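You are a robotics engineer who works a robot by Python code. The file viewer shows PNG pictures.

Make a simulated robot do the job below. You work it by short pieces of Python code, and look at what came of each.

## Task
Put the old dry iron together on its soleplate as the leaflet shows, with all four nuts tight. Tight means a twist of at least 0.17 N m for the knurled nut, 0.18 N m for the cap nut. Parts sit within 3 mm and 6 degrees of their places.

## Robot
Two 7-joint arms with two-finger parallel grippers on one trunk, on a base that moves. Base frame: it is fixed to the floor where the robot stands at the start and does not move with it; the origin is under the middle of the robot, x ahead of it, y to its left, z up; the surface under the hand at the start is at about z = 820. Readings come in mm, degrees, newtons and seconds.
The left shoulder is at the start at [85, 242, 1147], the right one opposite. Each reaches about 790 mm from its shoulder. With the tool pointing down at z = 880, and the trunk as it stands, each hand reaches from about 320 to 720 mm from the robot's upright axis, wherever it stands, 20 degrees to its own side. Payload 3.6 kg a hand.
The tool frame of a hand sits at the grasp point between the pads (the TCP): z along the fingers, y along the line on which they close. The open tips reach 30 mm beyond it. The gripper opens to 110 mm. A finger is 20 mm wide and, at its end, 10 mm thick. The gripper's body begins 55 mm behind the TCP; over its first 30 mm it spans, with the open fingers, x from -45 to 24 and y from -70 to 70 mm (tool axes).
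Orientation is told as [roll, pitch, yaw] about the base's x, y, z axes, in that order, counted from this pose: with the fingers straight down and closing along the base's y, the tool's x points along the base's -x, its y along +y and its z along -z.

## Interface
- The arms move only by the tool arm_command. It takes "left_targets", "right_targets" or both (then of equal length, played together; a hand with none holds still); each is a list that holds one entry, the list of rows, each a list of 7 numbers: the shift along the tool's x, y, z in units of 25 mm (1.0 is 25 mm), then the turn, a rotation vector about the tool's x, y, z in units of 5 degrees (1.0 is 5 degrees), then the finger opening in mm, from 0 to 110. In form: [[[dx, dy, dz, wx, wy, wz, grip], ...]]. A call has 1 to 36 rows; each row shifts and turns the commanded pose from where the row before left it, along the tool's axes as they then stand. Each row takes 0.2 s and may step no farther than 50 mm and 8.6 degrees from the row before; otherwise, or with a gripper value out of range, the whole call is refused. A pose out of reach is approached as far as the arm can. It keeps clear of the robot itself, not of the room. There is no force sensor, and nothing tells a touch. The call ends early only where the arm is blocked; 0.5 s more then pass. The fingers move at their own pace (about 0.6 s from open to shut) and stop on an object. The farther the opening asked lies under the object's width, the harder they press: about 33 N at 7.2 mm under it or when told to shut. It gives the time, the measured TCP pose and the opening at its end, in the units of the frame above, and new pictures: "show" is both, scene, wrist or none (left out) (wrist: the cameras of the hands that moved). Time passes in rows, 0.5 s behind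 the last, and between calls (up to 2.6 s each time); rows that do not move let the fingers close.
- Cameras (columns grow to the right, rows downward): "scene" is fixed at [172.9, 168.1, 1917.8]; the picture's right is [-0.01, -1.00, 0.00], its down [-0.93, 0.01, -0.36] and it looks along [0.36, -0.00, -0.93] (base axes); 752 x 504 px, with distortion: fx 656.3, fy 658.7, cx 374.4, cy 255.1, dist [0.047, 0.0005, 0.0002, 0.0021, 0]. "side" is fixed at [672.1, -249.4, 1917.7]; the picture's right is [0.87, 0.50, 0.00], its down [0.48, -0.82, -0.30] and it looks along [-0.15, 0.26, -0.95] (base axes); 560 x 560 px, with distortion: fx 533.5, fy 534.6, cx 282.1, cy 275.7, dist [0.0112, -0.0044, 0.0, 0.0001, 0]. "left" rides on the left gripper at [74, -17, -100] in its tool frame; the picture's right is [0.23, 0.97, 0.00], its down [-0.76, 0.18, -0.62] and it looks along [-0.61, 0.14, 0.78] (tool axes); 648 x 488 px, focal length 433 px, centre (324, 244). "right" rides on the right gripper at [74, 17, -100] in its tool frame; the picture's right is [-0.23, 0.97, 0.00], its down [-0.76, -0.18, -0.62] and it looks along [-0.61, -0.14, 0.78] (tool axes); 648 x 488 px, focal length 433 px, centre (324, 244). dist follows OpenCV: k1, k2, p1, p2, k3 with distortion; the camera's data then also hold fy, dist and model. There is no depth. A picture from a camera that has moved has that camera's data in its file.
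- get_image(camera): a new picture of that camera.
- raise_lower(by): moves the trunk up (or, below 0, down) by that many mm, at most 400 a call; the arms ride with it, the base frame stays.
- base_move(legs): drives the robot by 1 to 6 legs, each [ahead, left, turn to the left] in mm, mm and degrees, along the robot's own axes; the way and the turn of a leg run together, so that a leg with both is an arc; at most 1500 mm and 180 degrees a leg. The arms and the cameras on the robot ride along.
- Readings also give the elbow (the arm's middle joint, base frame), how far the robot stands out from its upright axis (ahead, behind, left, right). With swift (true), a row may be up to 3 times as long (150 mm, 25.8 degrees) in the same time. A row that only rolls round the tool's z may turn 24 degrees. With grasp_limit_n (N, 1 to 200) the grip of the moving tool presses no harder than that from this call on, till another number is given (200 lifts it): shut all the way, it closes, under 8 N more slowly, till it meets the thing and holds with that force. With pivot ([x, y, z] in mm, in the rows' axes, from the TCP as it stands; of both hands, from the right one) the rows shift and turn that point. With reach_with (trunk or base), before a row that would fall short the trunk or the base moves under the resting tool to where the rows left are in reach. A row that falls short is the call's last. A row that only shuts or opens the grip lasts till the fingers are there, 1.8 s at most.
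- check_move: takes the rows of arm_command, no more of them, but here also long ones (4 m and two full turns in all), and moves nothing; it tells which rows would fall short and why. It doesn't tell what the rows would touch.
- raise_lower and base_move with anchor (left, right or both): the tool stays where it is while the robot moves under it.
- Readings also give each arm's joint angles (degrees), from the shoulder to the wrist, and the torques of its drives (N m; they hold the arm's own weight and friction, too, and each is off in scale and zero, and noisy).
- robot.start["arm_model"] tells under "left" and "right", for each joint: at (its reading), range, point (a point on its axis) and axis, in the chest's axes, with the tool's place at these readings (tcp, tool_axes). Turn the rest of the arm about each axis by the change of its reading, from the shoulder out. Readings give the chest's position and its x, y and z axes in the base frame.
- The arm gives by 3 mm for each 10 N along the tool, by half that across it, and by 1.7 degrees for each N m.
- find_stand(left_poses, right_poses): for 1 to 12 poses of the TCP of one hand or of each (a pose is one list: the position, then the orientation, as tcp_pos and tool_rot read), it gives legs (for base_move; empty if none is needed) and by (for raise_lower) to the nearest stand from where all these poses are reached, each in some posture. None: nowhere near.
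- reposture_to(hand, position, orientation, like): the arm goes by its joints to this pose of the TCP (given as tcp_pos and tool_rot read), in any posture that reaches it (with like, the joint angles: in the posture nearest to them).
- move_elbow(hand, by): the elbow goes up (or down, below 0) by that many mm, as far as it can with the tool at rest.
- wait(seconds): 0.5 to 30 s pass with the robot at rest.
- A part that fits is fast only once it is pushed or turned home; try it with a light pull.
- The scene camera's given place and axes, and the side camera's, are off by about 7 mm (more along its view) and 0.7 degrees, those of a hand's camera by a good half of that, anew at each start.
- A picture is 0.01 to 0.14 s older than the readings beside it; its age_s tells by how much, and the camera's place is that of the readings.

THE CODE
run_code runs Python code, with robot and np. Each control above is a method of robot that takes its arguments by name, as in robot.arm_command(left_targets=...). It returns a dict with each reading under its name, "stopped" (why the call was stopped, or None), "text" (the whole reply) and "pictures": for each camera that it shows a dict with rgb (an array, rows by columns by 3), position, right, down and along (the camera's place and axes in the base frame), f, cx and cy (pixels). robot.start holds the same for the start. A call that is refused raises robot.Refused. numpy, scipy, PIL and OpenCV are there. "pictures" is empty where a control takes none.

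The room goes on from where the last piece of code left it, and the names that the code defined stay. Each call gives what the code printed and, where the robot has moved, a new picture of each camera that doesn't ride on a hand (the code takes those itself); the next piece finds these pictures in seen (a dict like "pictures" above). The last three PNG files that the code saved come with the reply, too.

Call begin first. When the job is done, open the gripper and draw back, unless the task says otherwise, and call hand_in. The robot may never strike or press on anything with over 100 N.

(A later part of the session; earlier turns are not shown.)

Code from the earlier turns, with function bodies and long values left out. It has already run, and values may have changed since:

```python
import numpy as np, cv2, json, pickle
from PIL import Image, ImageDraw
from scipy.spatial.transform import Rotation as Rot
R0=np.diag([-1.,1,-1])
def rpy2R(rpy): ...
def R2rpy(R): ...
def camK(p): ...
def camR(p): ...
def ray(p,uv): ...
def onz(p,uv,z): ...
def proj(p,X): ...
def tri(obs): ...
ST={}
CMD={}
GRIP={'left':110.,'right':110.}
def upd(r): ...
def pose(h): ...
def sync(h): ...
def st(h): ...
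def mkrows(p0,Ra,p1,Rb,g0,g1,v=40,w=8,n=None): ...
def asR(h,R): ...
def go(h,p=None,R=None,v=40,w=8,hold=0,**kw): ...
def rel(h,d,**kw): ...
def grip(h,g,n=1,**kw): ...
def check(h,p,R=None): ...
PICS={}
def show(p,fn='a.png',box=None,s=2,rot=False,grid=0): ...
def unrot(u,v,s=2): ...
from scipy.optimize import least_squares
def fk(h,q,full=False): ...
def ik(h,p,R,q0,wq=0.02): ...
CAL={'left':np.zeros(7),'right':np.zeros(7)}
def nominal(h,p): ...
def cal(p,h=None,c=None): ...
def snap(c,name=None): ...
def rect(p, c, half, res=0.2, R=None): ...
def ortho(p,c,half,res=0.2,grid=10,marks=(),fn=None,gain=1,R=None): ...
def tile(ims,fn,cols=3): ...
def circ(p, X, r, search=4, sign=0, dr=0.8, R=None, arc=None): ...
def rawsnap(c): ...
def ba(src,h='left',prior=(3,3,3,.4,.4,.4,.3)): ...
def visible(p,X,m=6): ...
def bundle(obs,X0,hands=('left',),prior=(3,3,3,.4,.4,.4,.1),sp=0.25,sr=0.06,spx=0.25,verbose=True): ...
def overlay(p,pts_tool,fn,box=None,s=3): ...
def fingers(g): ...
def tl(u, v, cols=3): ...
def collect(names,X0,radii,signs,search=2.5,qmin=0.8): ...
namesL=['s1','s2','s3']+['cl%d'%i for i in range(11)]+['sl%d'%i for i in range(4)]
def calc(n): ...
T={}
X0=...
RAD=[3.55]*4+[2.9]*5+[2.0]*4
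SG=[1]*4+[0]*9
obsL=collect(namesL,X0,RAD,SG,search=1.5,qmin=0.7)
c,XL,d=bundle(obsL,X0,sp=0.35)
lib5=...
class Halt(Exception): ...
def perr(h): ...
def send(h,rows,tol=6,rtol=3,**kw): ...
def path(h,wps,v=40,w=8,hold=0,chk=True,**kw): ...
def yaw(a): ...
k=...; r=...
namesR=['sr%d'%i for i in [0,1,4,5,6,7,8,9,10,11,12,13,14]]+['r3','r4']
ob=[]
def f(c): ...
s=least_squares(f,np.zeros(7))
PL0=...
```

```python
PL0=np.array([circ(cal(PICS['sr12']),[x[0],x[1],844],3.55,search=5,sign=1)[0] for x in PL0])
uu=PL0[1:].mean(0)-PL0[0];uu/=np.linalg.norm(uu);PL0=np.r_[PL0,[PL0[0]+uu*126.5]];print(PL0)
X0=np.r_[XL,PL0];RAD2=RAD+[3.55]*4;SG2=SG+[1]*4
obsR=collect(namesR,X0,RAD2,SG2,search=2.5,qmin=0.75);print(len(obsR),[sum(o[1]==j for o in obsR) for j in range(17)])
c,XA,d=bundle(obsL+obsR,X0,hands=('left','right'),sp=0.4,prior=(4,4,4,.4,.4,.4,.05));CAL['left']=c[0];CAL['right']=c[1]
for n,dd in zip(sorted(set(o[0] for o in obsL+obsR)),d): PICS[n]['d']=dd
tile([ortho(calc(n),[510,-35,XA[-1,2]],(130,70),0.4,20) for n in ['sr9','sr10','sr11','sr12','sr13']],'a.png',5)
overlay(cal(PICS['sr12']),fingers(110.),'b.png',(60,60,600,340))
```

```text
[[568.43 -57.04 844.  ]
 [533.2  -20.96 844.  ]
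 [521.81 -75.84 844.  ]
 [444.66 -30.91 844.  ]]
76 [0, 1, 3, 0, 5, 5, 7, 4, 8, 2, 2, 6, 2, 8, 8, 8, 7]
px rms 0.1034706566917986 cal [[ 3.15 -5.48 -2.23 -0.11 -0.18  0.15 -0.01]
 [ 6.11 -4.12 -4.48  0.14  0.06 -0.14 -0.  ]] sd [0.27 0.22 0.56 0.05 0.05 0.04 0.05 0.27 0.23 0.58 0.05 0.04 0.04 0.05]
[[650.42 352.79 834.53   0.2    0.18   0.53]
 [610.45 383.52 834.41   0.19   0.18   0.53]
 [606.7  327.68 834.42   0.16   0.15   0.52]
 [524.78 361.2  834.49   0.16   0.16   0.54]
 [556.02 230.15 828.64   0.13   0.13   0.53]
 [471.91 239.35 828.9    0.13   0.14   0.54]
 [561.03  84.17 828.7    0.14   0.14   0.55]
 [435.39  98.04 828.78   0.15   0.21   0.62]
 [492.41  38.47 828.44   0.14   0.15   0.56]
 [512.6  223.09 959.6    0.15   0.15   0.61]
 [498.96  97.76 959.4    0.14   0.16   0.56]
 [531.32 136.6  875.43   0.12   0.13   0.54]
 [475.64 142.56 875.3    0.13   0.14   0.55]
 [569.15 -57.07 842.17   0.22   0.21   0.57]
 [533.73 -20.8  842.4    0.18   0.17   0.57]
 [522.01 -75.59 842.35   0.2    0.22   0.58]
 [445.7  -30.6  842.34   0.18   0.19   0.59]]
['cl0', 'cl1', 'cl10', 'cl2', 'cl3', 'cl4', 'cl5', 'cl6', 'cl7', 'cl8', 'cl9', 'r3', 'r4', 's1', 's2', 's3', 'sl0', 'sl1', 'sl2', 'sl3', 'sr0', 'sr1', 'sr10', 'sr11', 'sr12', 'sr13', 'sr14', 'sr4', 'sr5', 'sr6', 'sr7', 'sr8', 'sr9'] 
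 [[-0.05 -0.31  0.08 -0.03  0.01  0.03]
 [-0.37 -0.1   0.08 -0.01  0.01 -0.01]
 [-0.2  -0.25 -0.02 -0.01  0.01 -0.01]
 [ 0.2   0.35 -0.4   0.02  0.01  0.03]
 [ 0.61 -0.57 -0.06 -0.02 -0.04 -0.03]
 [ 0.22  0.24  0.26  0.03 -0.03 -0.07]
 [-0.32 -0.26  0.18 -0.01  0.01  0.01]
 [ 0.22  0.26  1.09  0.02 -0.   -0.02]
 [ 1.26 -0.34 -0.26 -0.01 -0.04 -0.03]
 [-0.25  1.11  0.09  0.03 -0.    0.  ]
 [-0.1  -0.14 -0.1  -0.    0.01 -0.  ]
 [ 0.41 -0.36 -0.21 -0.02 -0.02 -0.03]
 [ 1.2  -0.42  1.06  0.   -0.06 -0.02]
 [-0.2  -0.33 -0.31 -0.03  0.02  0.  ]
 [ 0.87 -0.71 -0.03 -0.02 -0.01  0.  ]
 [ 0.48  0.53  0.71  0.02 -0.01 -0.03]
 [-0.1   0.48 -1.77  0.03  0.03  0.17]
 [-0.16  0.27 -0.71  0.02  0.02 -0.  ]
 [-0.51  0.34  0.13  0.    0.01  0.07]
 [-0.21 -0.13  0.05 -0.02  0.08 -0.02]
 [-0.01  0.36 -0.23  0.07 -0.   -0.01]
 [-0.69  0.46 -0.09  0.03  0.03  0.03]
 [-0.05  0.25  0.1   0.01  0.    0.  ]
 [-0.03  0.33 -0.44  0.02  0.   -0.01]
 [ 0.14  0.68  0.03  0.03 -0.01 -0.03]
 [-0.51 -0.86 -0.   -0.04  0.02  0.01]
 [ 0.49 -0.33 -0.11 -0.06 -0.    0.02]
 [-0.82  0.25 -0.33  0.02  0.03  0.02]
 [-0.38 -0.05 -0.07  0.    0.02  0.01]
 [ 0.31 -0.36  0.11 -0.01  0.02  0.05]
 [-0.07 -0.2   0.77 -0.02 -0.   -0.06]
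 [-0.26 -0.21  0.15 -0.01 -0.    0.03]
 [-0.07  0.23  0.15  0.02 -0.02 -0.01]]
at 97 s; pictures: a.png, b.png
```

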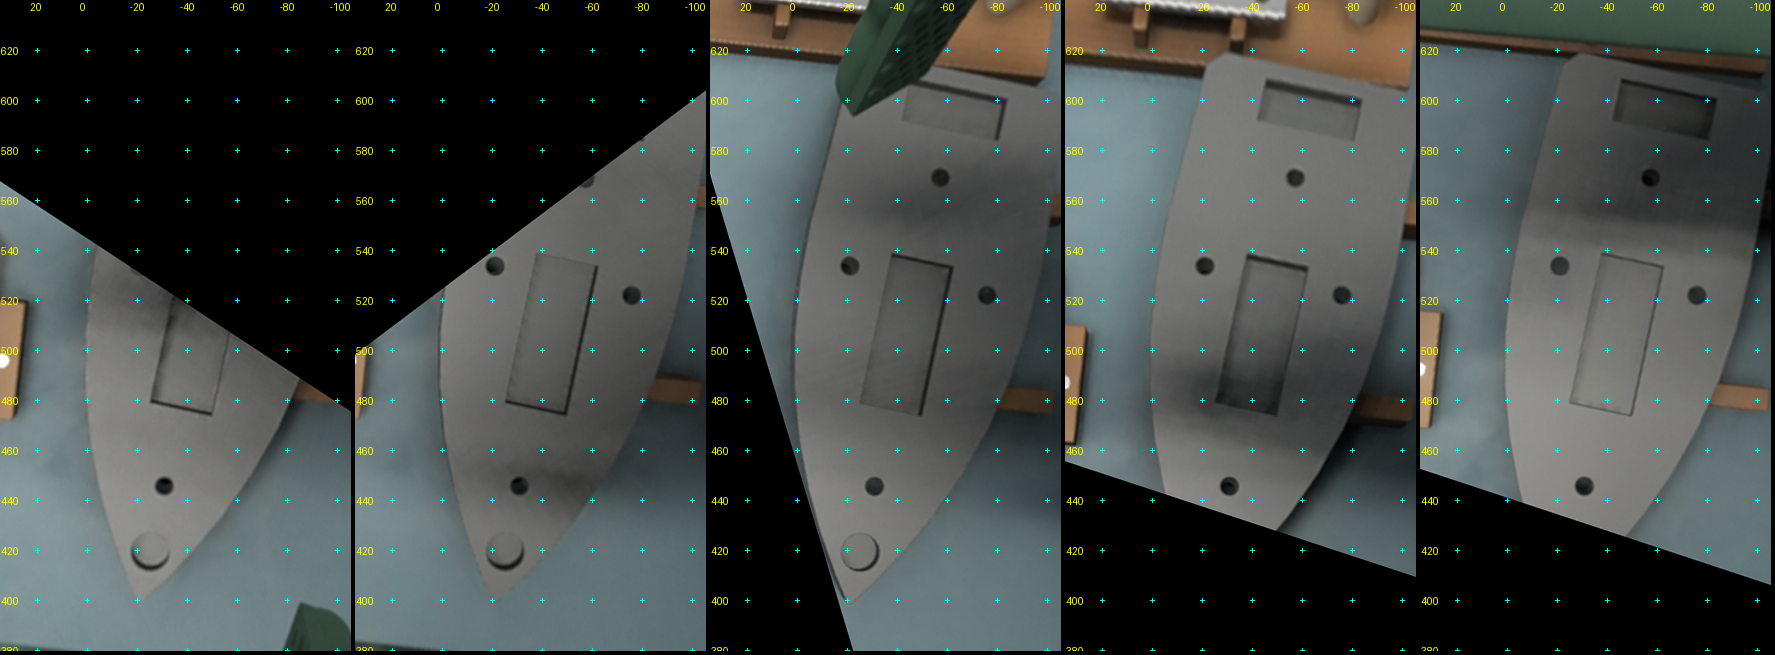

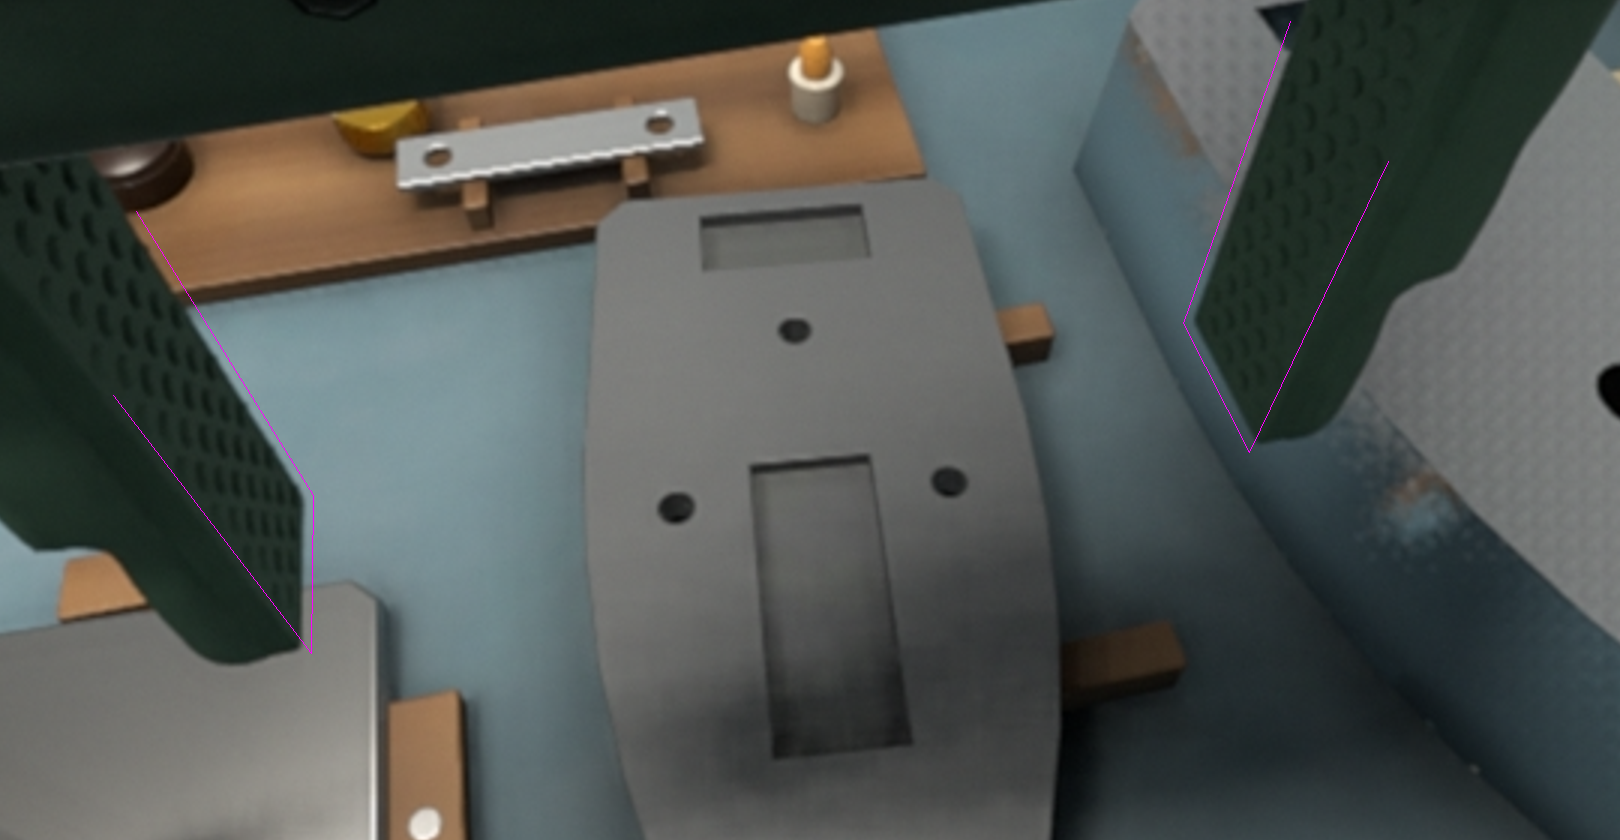

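```python
def frame_from_holes(H):
    # H: rear, side1, side2, front -> origin between short studs, x toward the tip
    M=np.array([[-42.1,0],[0,28],[0,-28],[84.1,0]])
    u=H[3,:2]-H[0,:2];u/=np.linalg.norm(u);w=np.array([-u[1],u[0]])
    o=(H[0,:2]+H[1,:2]+H[2,:2]+H[3,:2]-u*42.0)/4
    return np.r_[o,H[:,2].mean()],np.degrees(np.arctan2(u[1],u[0]))
Rz=lambda a:Rot.from_euler('z',a,degrees=True).as_matrix()
oM1,aM1=frame_from_holes(XA[:4]);oPL,aPL=frame_from_holes(XA[13:17]);oS,aS=frame_from_holes(XA[[10,11,12,9]])
print(oM1,aM1,oPL,aPL,oS,aS)
for H,o,a in [(XA[:4],oM1,aM1),(XA[13:17],oPL,aPL),(XA[[10,11,12,9]],oS,aS)]: print((H-o)@Rz(a))
ims=[ortho(calc('cl2'),oM1,(150,62),0.25,10,R=Rz(aM1)),ortho(calc('sr11'),oPL,(150,62),0.25,10,R=Rz(aPL)),ortho(calc('sr0'),[*oS[:2],831],(150,62),0.25,10,R=Rz(aS)),ortho(calc('sr7'),[*oS[:2],831],(150,62),0.25,10,R=Rz(aS))]
tile(ims,'a.png',4)
r=go('right',[480,-30,1020],[0,0,-5])
ims=[]
for h in('left','right'):
    for g in(110,20):
        grip(h,g,2);p=snap(h,'g%s%d'%(h,g));print(ST[h+'_opening'])
        overlay(p,fingers(ST[h+'_opening']),'t.png',(60,60,600,300),s=2);ims.append(Image.open('t.png').copy())
    grip(h,110)
import os;os.remove('t.png')
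tile(ims,'b.png',2)
```

```text
[608.56 355.6  834.46] 176.16922487676135 [527.92 -48.22 842.32] 167.89525143742915 [503.5  139.56 917.43] 83.78824619644871
[[-41.95   0.01   0.07]
 [ -0.02 -27.99  -0.06]
 [ -0.    27.97  -0.04]
 [ 83.97   0.01   0.03]]
[[-42.17   0.01  -0.14]
 [  0.06 -28.03   0.08]
 [  0.03  28.01   0.04]
 [ 84.08   0.01   0.03]]
[[-42.05  -0.02  41.97]
 [  0.07 -27.98 -42.  ]
 [ -0.04  28.01 -42.13]
 [ 84.02  -0.02  42.16]]
110.1
20.3
110.0
20.1
at 103 s; pictures: scene, side
```

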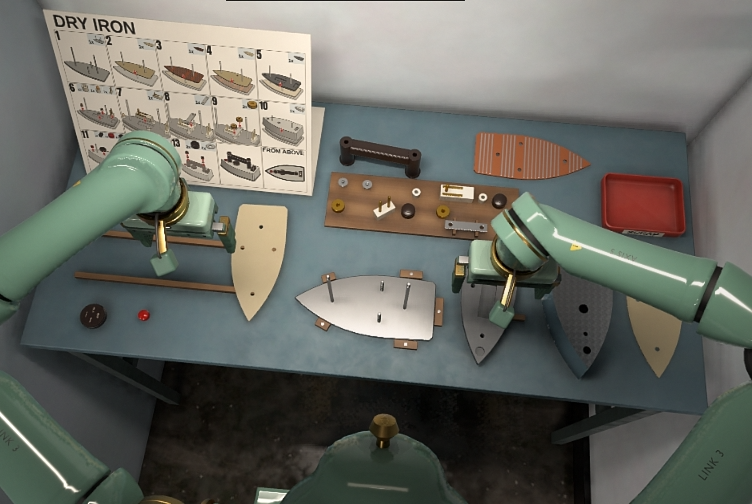

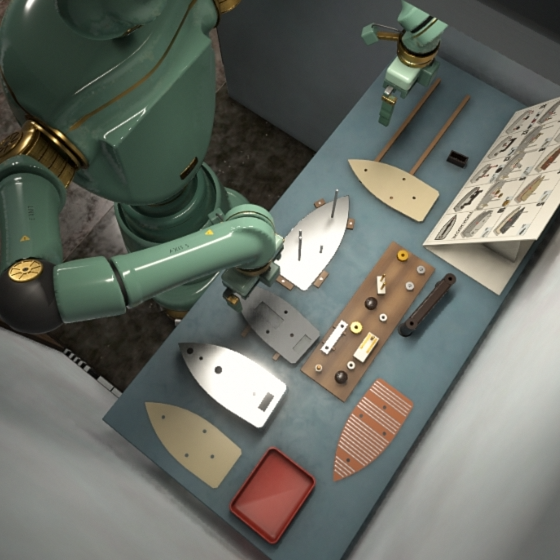

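```python
def tile(ims,fn,cols=3):
    w=max(i.width for i in ims);h=max(i.height for i in ims);rows=(len(ims)+cols-1)//cols
    T=Image.new('RGB',(cols*(w+4),rows*(h+4)))
    for k,i in enumerate(ims): T.paste(i,((k%cols)*(w+4),(k//cols)*(h+4)))
    if max(T.size)>1990: T.thumbnail((1990,1990),Image.LANCZOS)
    T.save(fn)
for fn in('a.png','b.png'):
    I=Image.open(fn);I.thumbnail((1990,1990),Image.LANCZOS);I.save(fn)
```

```text
at 103 s; pictures: a.png, b.png
```

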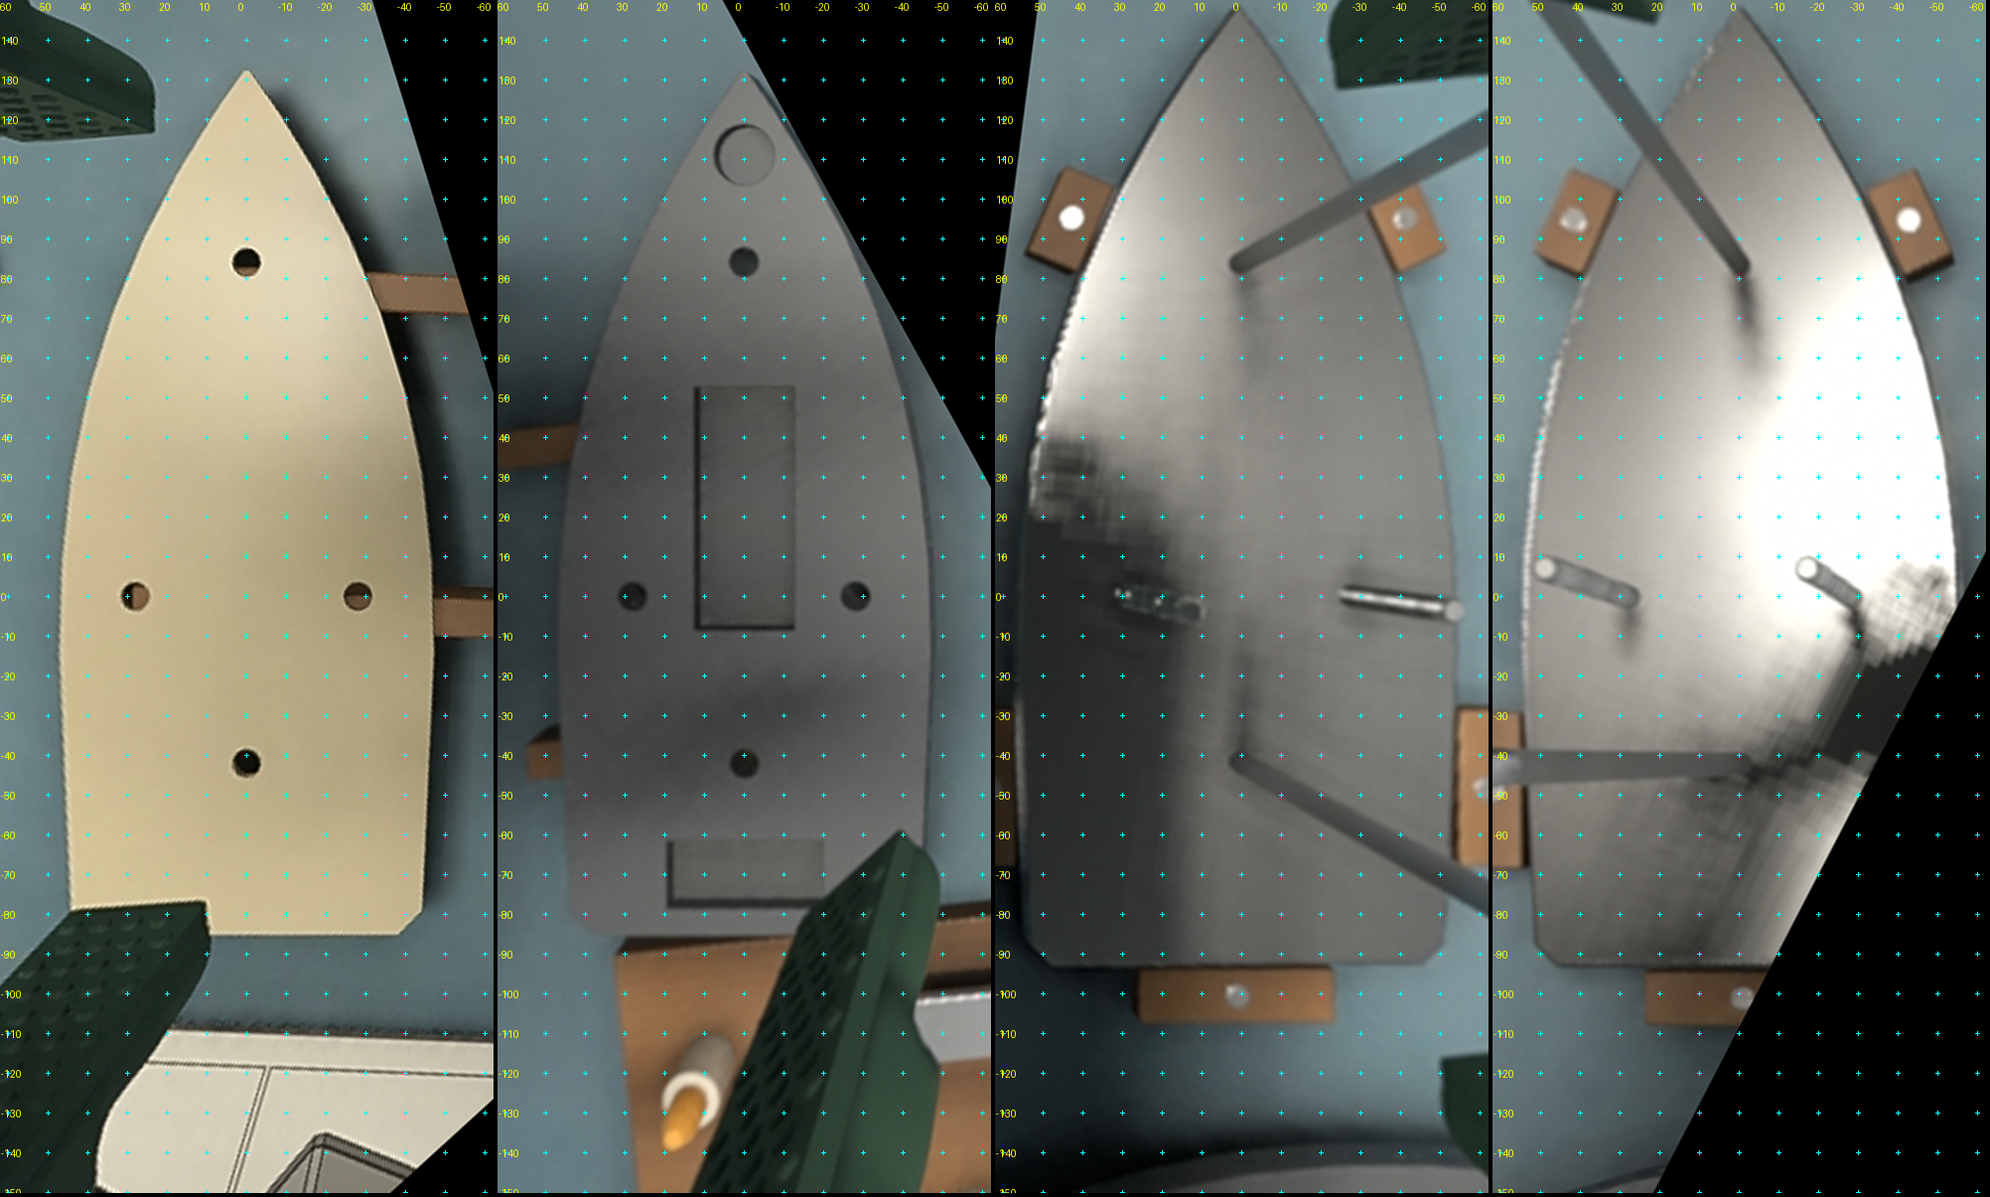

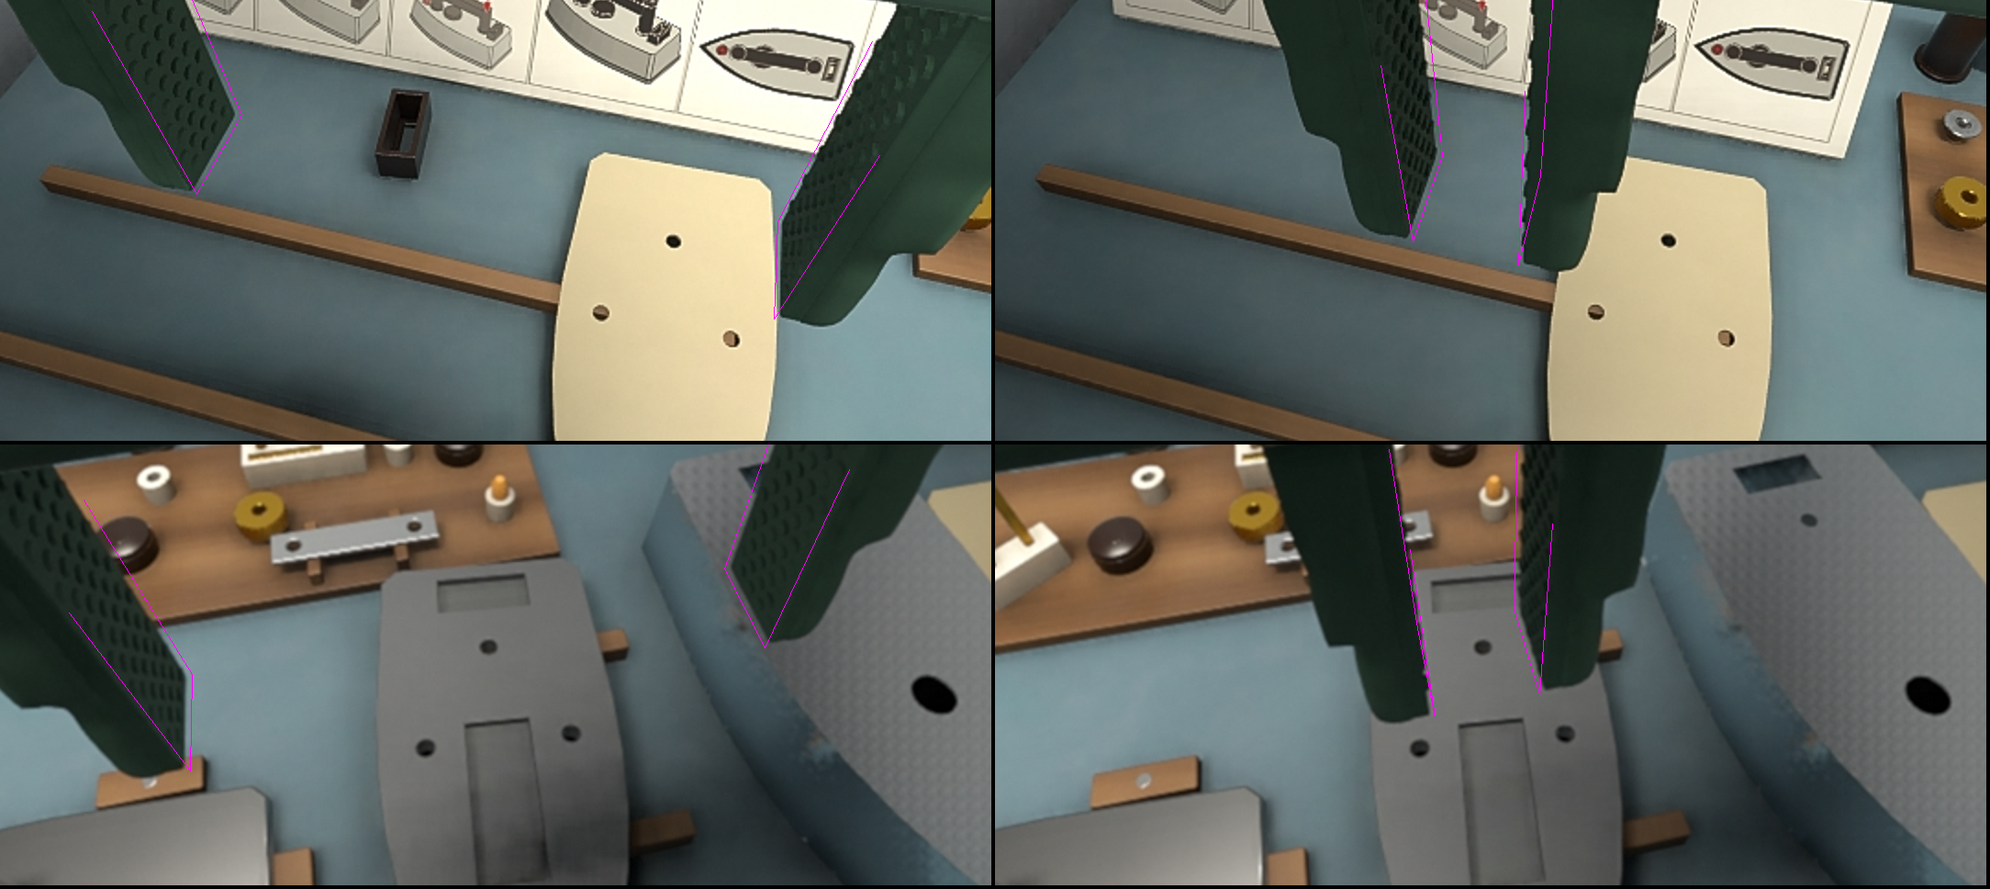

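```python
r=go('left',[500,300,1100],[0,0,-90]);st('left')
r=go('left',[485,150,1100],[0,-60,-90],hold=1);st('left')
p=snap('left','prof')
t,R=pose('right')
Rp=np.c_[-R[:,2],R[:,0],R[:,1]]
I1=ortho(p,t-R[:,2]*60,(110,120),0.25,10,R=Rp,gain=1.5)
I2=ortho(p,t-R[:,2]*60+R[:,1]*30,(110,120),0.25,10,R=Rp,gain=1.5)
tile([I1,I2],'a.png',2);show(p,'b.png',s=2,rot=True)
```

```text
left t 105.7 pos [498.2, 297.4, 1098.3] rot [0.3, 0.2, -90.2] open 110.1 cmd [ 500.  300. 1100.] [  0.   0. -90.] J [114.4, 40.4, -80.4, 107.1, 153.7, -131.8, 32.7]
left t 107.9 pos [484.3, 148.4, 1098.7] rot [0.8, -59.9, -90.8] open 110.1 cmd [ 485.  150. 1100.] [ -0. -60. -90.] J [70.1, 33.0, -42.1, 117.1, 115.3, -81.0, 9.3]
at 108 s; pictures: scene, side, a.png, b.png
```

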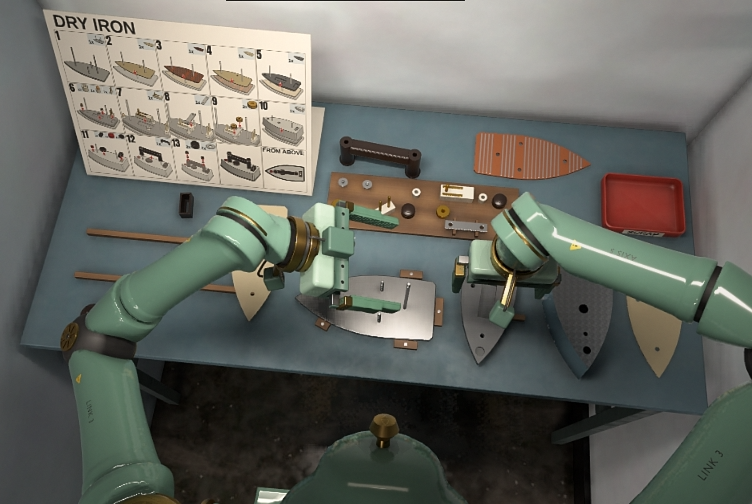

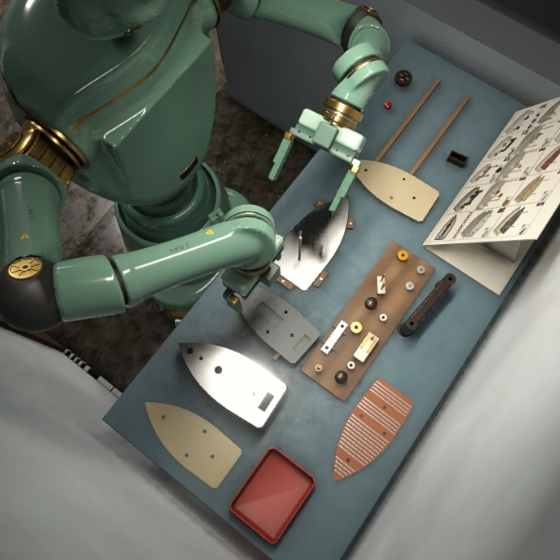

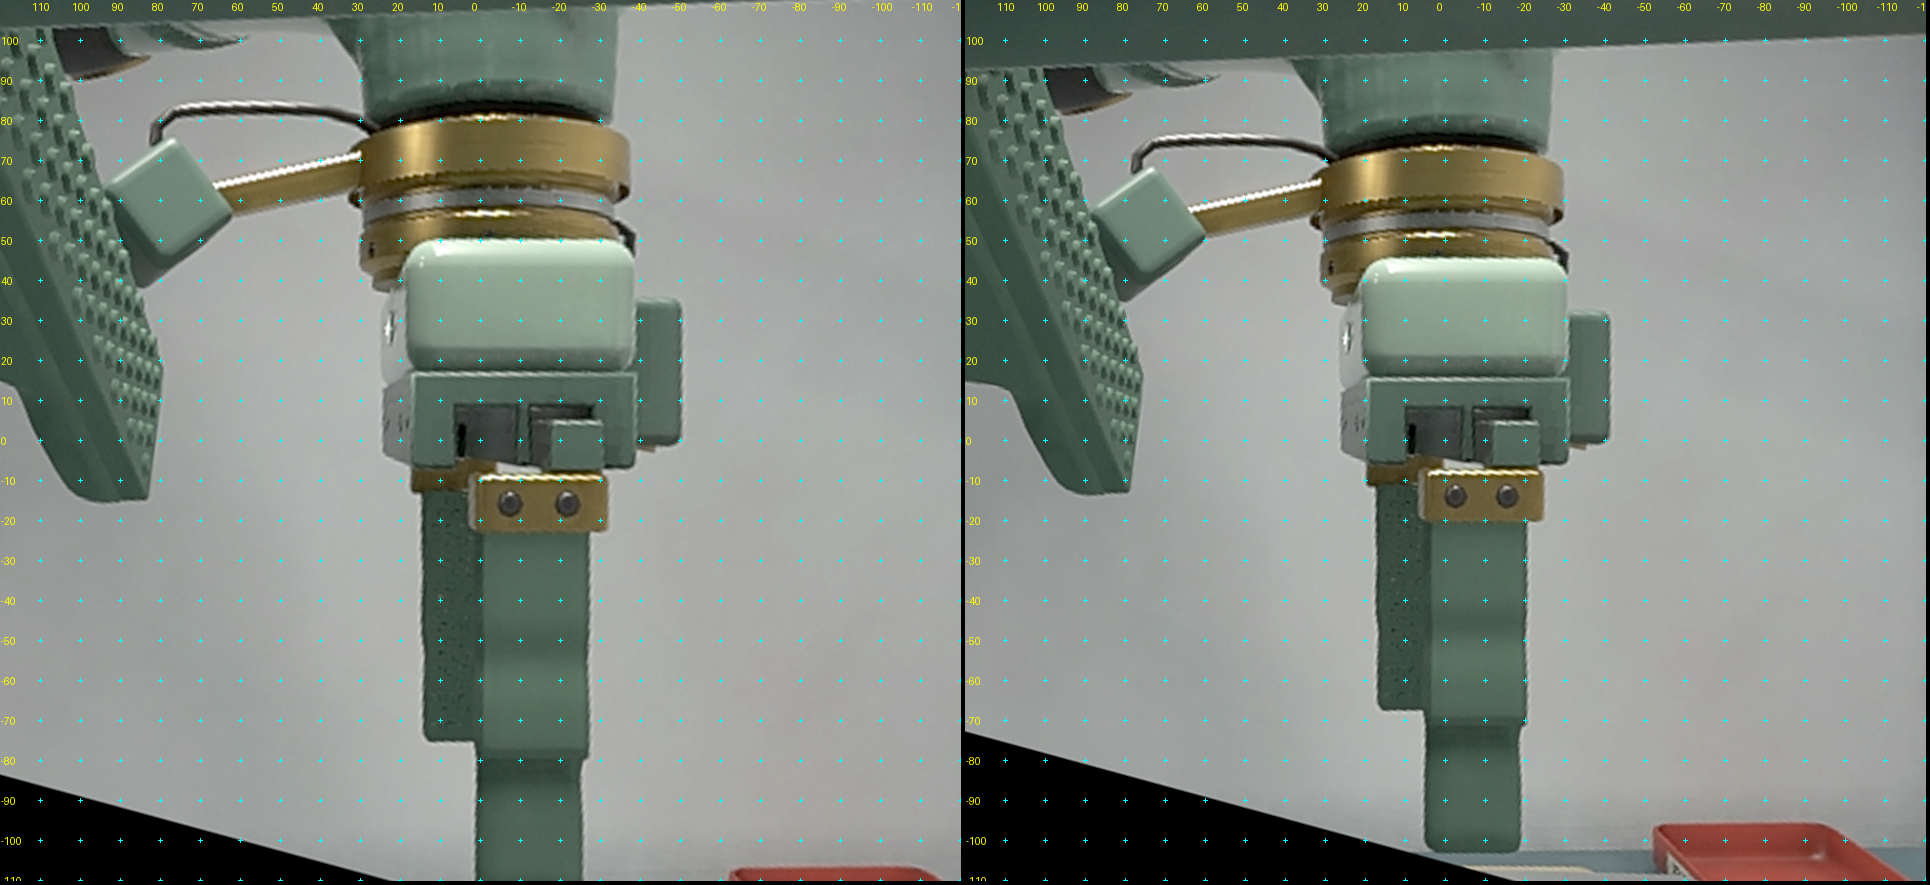

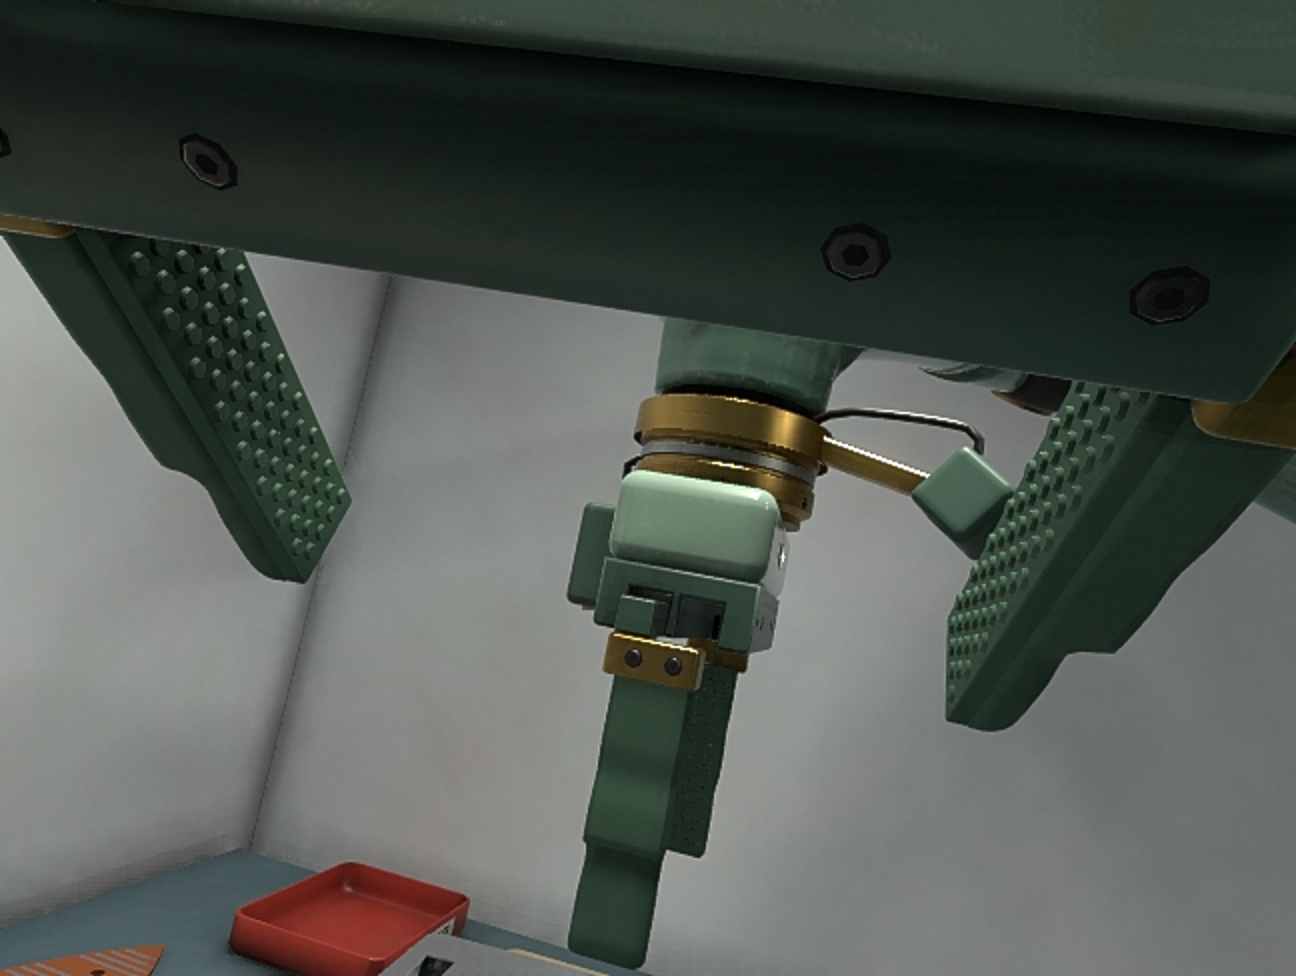

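```python
lib6=r'''
Rz=lambda a:Rot.from_euler('z',a,degrees=True).as_matrix()
HP=np.array([[-42.,0,0],[0,-28,0],[0,28,0],[84,0,0]])
def wrap(a): return (a+180)%360-180
def settle(h,p,R,n=2,tol=0.35,rtol=0.15,z=True,verbose=False):
    R=asR(h,R);p=np.array(p,float)
    for i in range(n):
        t,M=pose(h);e=p-t;a=Rot.from_matrix(R@M.T)
        if not z: e[2]=0
        if verbose: print(' err',e,a.as_rotvec(degrees=True))
        if np.linalg.norm(e)<tol and np.degrees(a.magnitude())<rtol: break
        go(h,CMD[h][0]+e,a.as_matrix()@CMD[h][1],hold=1,chk=False)
    t,M=pose(h)
    if verbose: print(' end',p-t,Rot.from_matrix(R@M.T).as_rotvec(degrees=True))
def goto(h,p,R,v=40,n=2,verbose=False):
    R=asR(h,R);go(h,p,R,v=v,hold=1);settle(h,p,R,n,verbose=verbose)
def turn(h,p,a0,a1,v=40):
    # level tool, yaw from a0 to a1 the long way if need be
    n=int(np.ceil(abs(a1-a0)/90));p0=CMD[h][0];p=np.array(p,float)
    return path(h,[(p0+(p-p0)*(i+1)/n,[0,0,a0+(a1-a0)*(i+1)/n]) for i in range(n)],v=v)
def fitpat(p,o,a,pat=HP,r=3.55,sign=1,search=3,tilt=0.3,zs=3,fn=None,Rg=None,qmin=0.7,use=None):
    # pose of a hole pattern from one picture; o,a: guess of origin (top face) and heading
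    Rg=Rz(a) if Rg is None else Rg;o=np.array(o,float);ob=[];ims=[]
    rs=np.broadcast_to(r,len(pat))
    for j,m in enumerate(pat):
        X=o+Rg@m
        if (use is not None and j not in use) or not visible(p,X): continue
        Y,rr,q=circ(p,X,rs[j],search=search,sign=sign)
        ims.append(ortho(p,Y,rs[j]+4,0.08,0,[(Y[0],Y[1],rr)]))
        if q>qmin: ob.append((m,proj(p,Y)))
        else: print(' hole',j,'poor',round(q,2))
    def f(x):
        R=Rot.from_rotvec(x[3:],degrees=True).as_matrix()@Rg
        return np.r_[np.concatenate([(proj(p,o+x[:3]+R@m)-uv)/0.15 for m,uv in ob]),x[3:5]/tilt,x[2]/zs]
    s=least_squares(f,np.zeros(6));x=s.x;R=Rot.from_rotvec(x[3:],degrees=True).as_matrix()@Rg
    if fn: tile(ims,fn,4)
    print(' fit n',len(ob),'o',o+x[:3],'head %.2f'%np.degrees(np.arctan2(R[1,0],R[0,0])),'tilt',x[3:5],'rms %.2f'%(np.sqrt(np.mean(s.fun[:-3]**2))*.15))
    return o+x[:3],R
def head(R): return np.degrees(np.arctan2(R[1,0],R[0,0]))
def intool(p,o,R):
    t,M=p['tcp'];return M.T@(o-t),M.T@R
'''
open('lib6.py','w').write(lib6); exec(lib6)
r=go('left',[520,330,1080],[0,0,-90])
gp=oM1+Rz(aM1)@[-4,0,0]
turn('left',[gp[0],gp[1],960],-90,aM1-360);st('left')
goto('left',[gp[0],gp[1],890],[0,0,aM1],verbose=True);st('left')
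p=snap('left','m1a');o,R=fitpat(p,oM1,aM1,fn='b.png');print(intool(p,o,R)[0]);show(p,'a.png',s=2)
```

```text
left t 112.7 pos [611.1, 353.9, 959.4] rot [0.1, 0.2, 176.0] open 110.1 cmd [612.56 355.33 960.  ] [  0.     0.   176.17] J [78.8, 35.2, -54.9, 86.2, 124.6, -141.3, -81.9]
 err [0.56 2.23 0.3 ] [ 0.21  0.19 -0.03]
 err [-1.34  0.03 -1.5 ] [-0.21 -0.09 -0.03]
 end [ 0.36 -0.97  1.7 ] [-0.21 -0.09 -0.03]
left t 114.5 pos [612.2, 356.3, 888.3] rot [-0.2, -0.1, 176.2] open 110.1 cmd [611.77 357.58 888.8 ] [  0.    -0.1  176.11] J [68.1, 33.0, -50.2, 84.6, 110.1, -134.4, -90.8]
 fit n 4 o [609.53 355.3  834.31] head 176.18 tilt [0.05 0.01] rms 0.02
[-2.51  1.36 53.99]
at 115 s; pictures: scene, side, b.png, a.png
```

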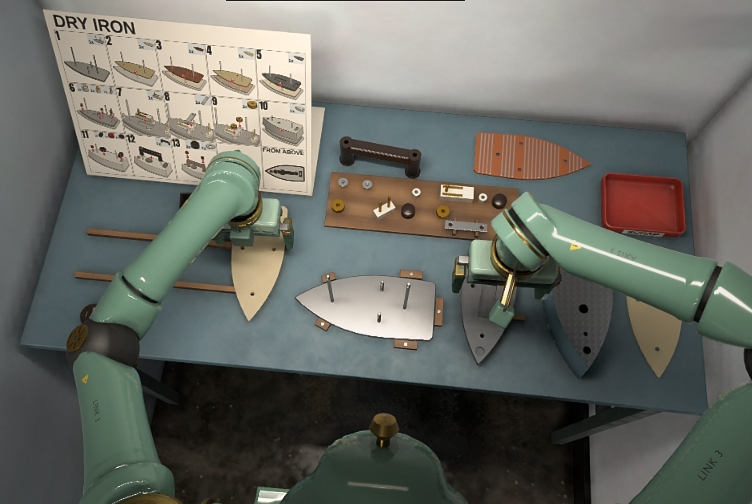

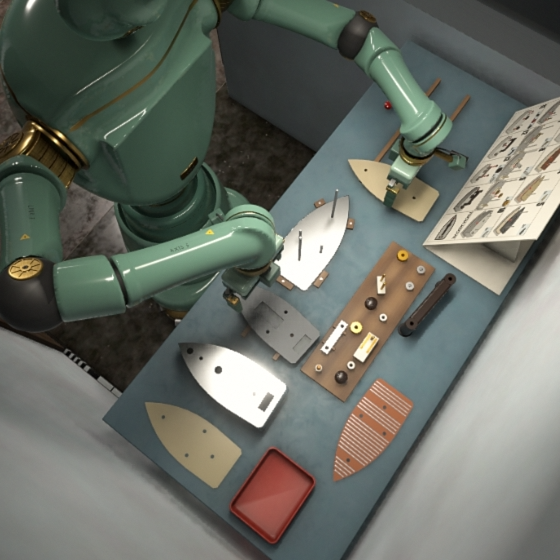

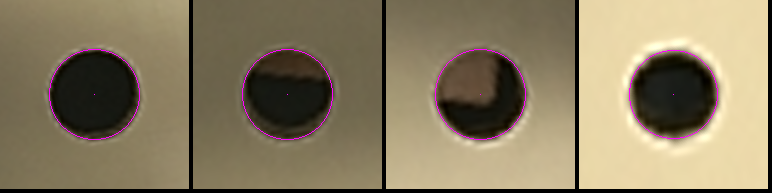

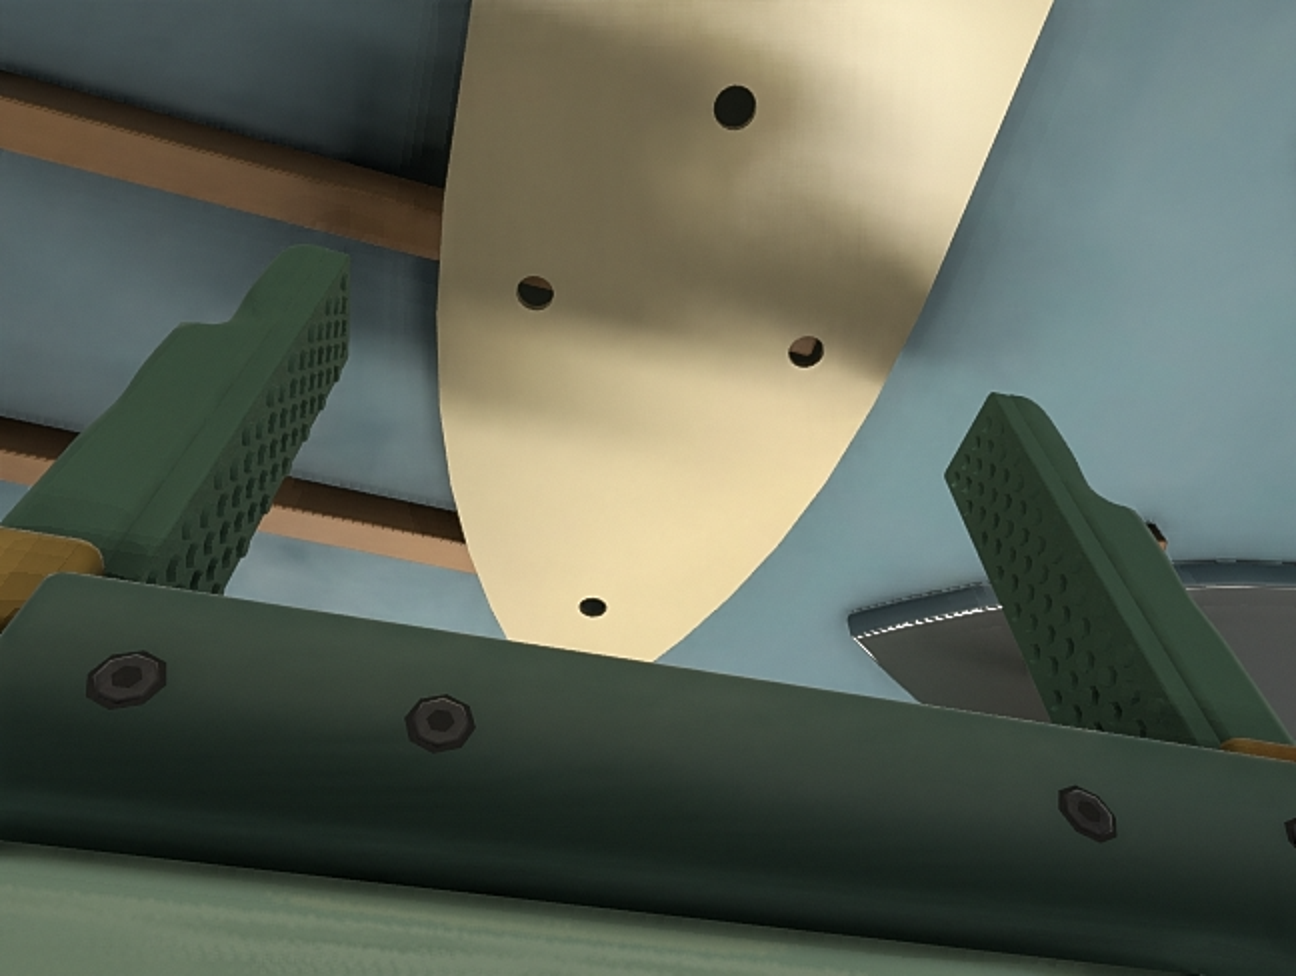

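```python
def look_tool(h,ot,Rt,**kw):
    p=snap(h);t,M=p['tcp']
    import io,contextlib
    with contextlib.redirect_stdout(io.StringIO()):
        o,R=fitpat(p,t+M@ot,0,Rg=M@Rt,**kw)
    a,B=intool(p,o,R);return a,B,p
ot,Rt=intool(p,o,R)
def step(h,d,**kw):
    global ot,Rt
    M=CMD[h][1];r=rel(h,d,hold=1,chk=False,**kw)
    ot,Rt,p=look_tool(h,ot-M.T@np.array(d,float),Rt)
    tool=oM1-Rz(aM1)@(Rt.T@ot)
    print('cmd',CMD[h][0],'read',pose(h)[0],'vis',tool,'intool',ot,'rot',Rot.from_matrix(Rt@R0).as_rotvec(degrees=True),'tq',ST[h+'_joint torques'][:4])
    return p
step('left',[0,0,0])
step('left',[1.5,-1.3,-15])
step('left',[0,0,-5])
for i in range(7): p=step('left',[0,0,-1])
show(p,'a.png',s=2)
```

```text
cmd [611.77 357.58 888.8 ] read [612.3 356.4 888.5] vis [611.31 356.73 888.63] intool [-2.56  1.45 54.16] rot [-0.15  0.11  0.01] tq [13.18, 1.15, 8.48, 4.07]
cmd [613.27 356.28 873.8 ] read [613.6 354.2 873.5] vis [612.94 354.95 873.56] intool [-4.31 -0.27 39.11] rot [-0.13  0.14  0.02] tq [12.9, 0.91, 8.71, 4.12]
cmd [613.27 356.28 868.8 ] read [613.  355.1 869.2] vis [612.54 354.72 868.98] intool [-3.94 -0.51 34.53] rot [-0.16  0.15 -0.03] tq [12.76, 1.0, 8.55, 4.46]
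cmd [613.27 356.28 867.8 ] read [612.3 354.  867.7] vis [613.02 354.53 867.47] intool [-4.49 -0.67 33.01] rot [-0.17  0.04 -0.02] tq [12.52, 0.9, 8.39, 4.49]
cmd [613.27 356.28 866.8 ] read [611.8 353.9 867.2] vis [612.51 354.44 866.98] intool [-4.02 -0.79 32.52] rot [-0.18 -0.01 -0.01] tq [12.53, 1.46, 8.16, 4.74]
cmd [613.27 356.28 865.8 ] read [613.2 353.5 864.5] vis [612.75 354.48 865.64] intool [-4.32 -0.75 31.17] rot [-0.14 -0.13  0.02] tq [12.52, 1.53, 8.19, 4.85]
cmd [613.27 356.28 864.8 ] read [613.4 353.2 864.6] vis [612.6  354.65 864.78] intool [-4.22 -0.61 30.3 ] rot [-0.13 -0.25  0.03] tq [12.44, 1.46, 8.21, 4.8]
cmd [613.27 356.28 863.8 ] read [613.5 354.2 864.4] vis [613.16 354.69 864.21] intool [-4.71 -0.53 29.74] rot [-0.14 -0.12  0.04] tq [12.58, 0.85, 8.29, 4.26]
cmd [613.27 356.28 862.8 ] read [614.  354.2 863. ] vis [613.07 355.35 862.93] intool [-4.61  0.13 28.45] rot [-0.15 -0.21 -0.02] tq [12.52, 1.35, 8.54, 4.25]
cmd [613.27 356.28 861.8 ] read [613.6 356.7 861.9] vis [612.8  355.5  861.92] intool [-4.41  0.27 27.42] rot [-0.19 -0.37  0.05] tq [12.97, 0.72, 7.72, 4.12]
at 120 s; pictures: scene, side, a.png
```

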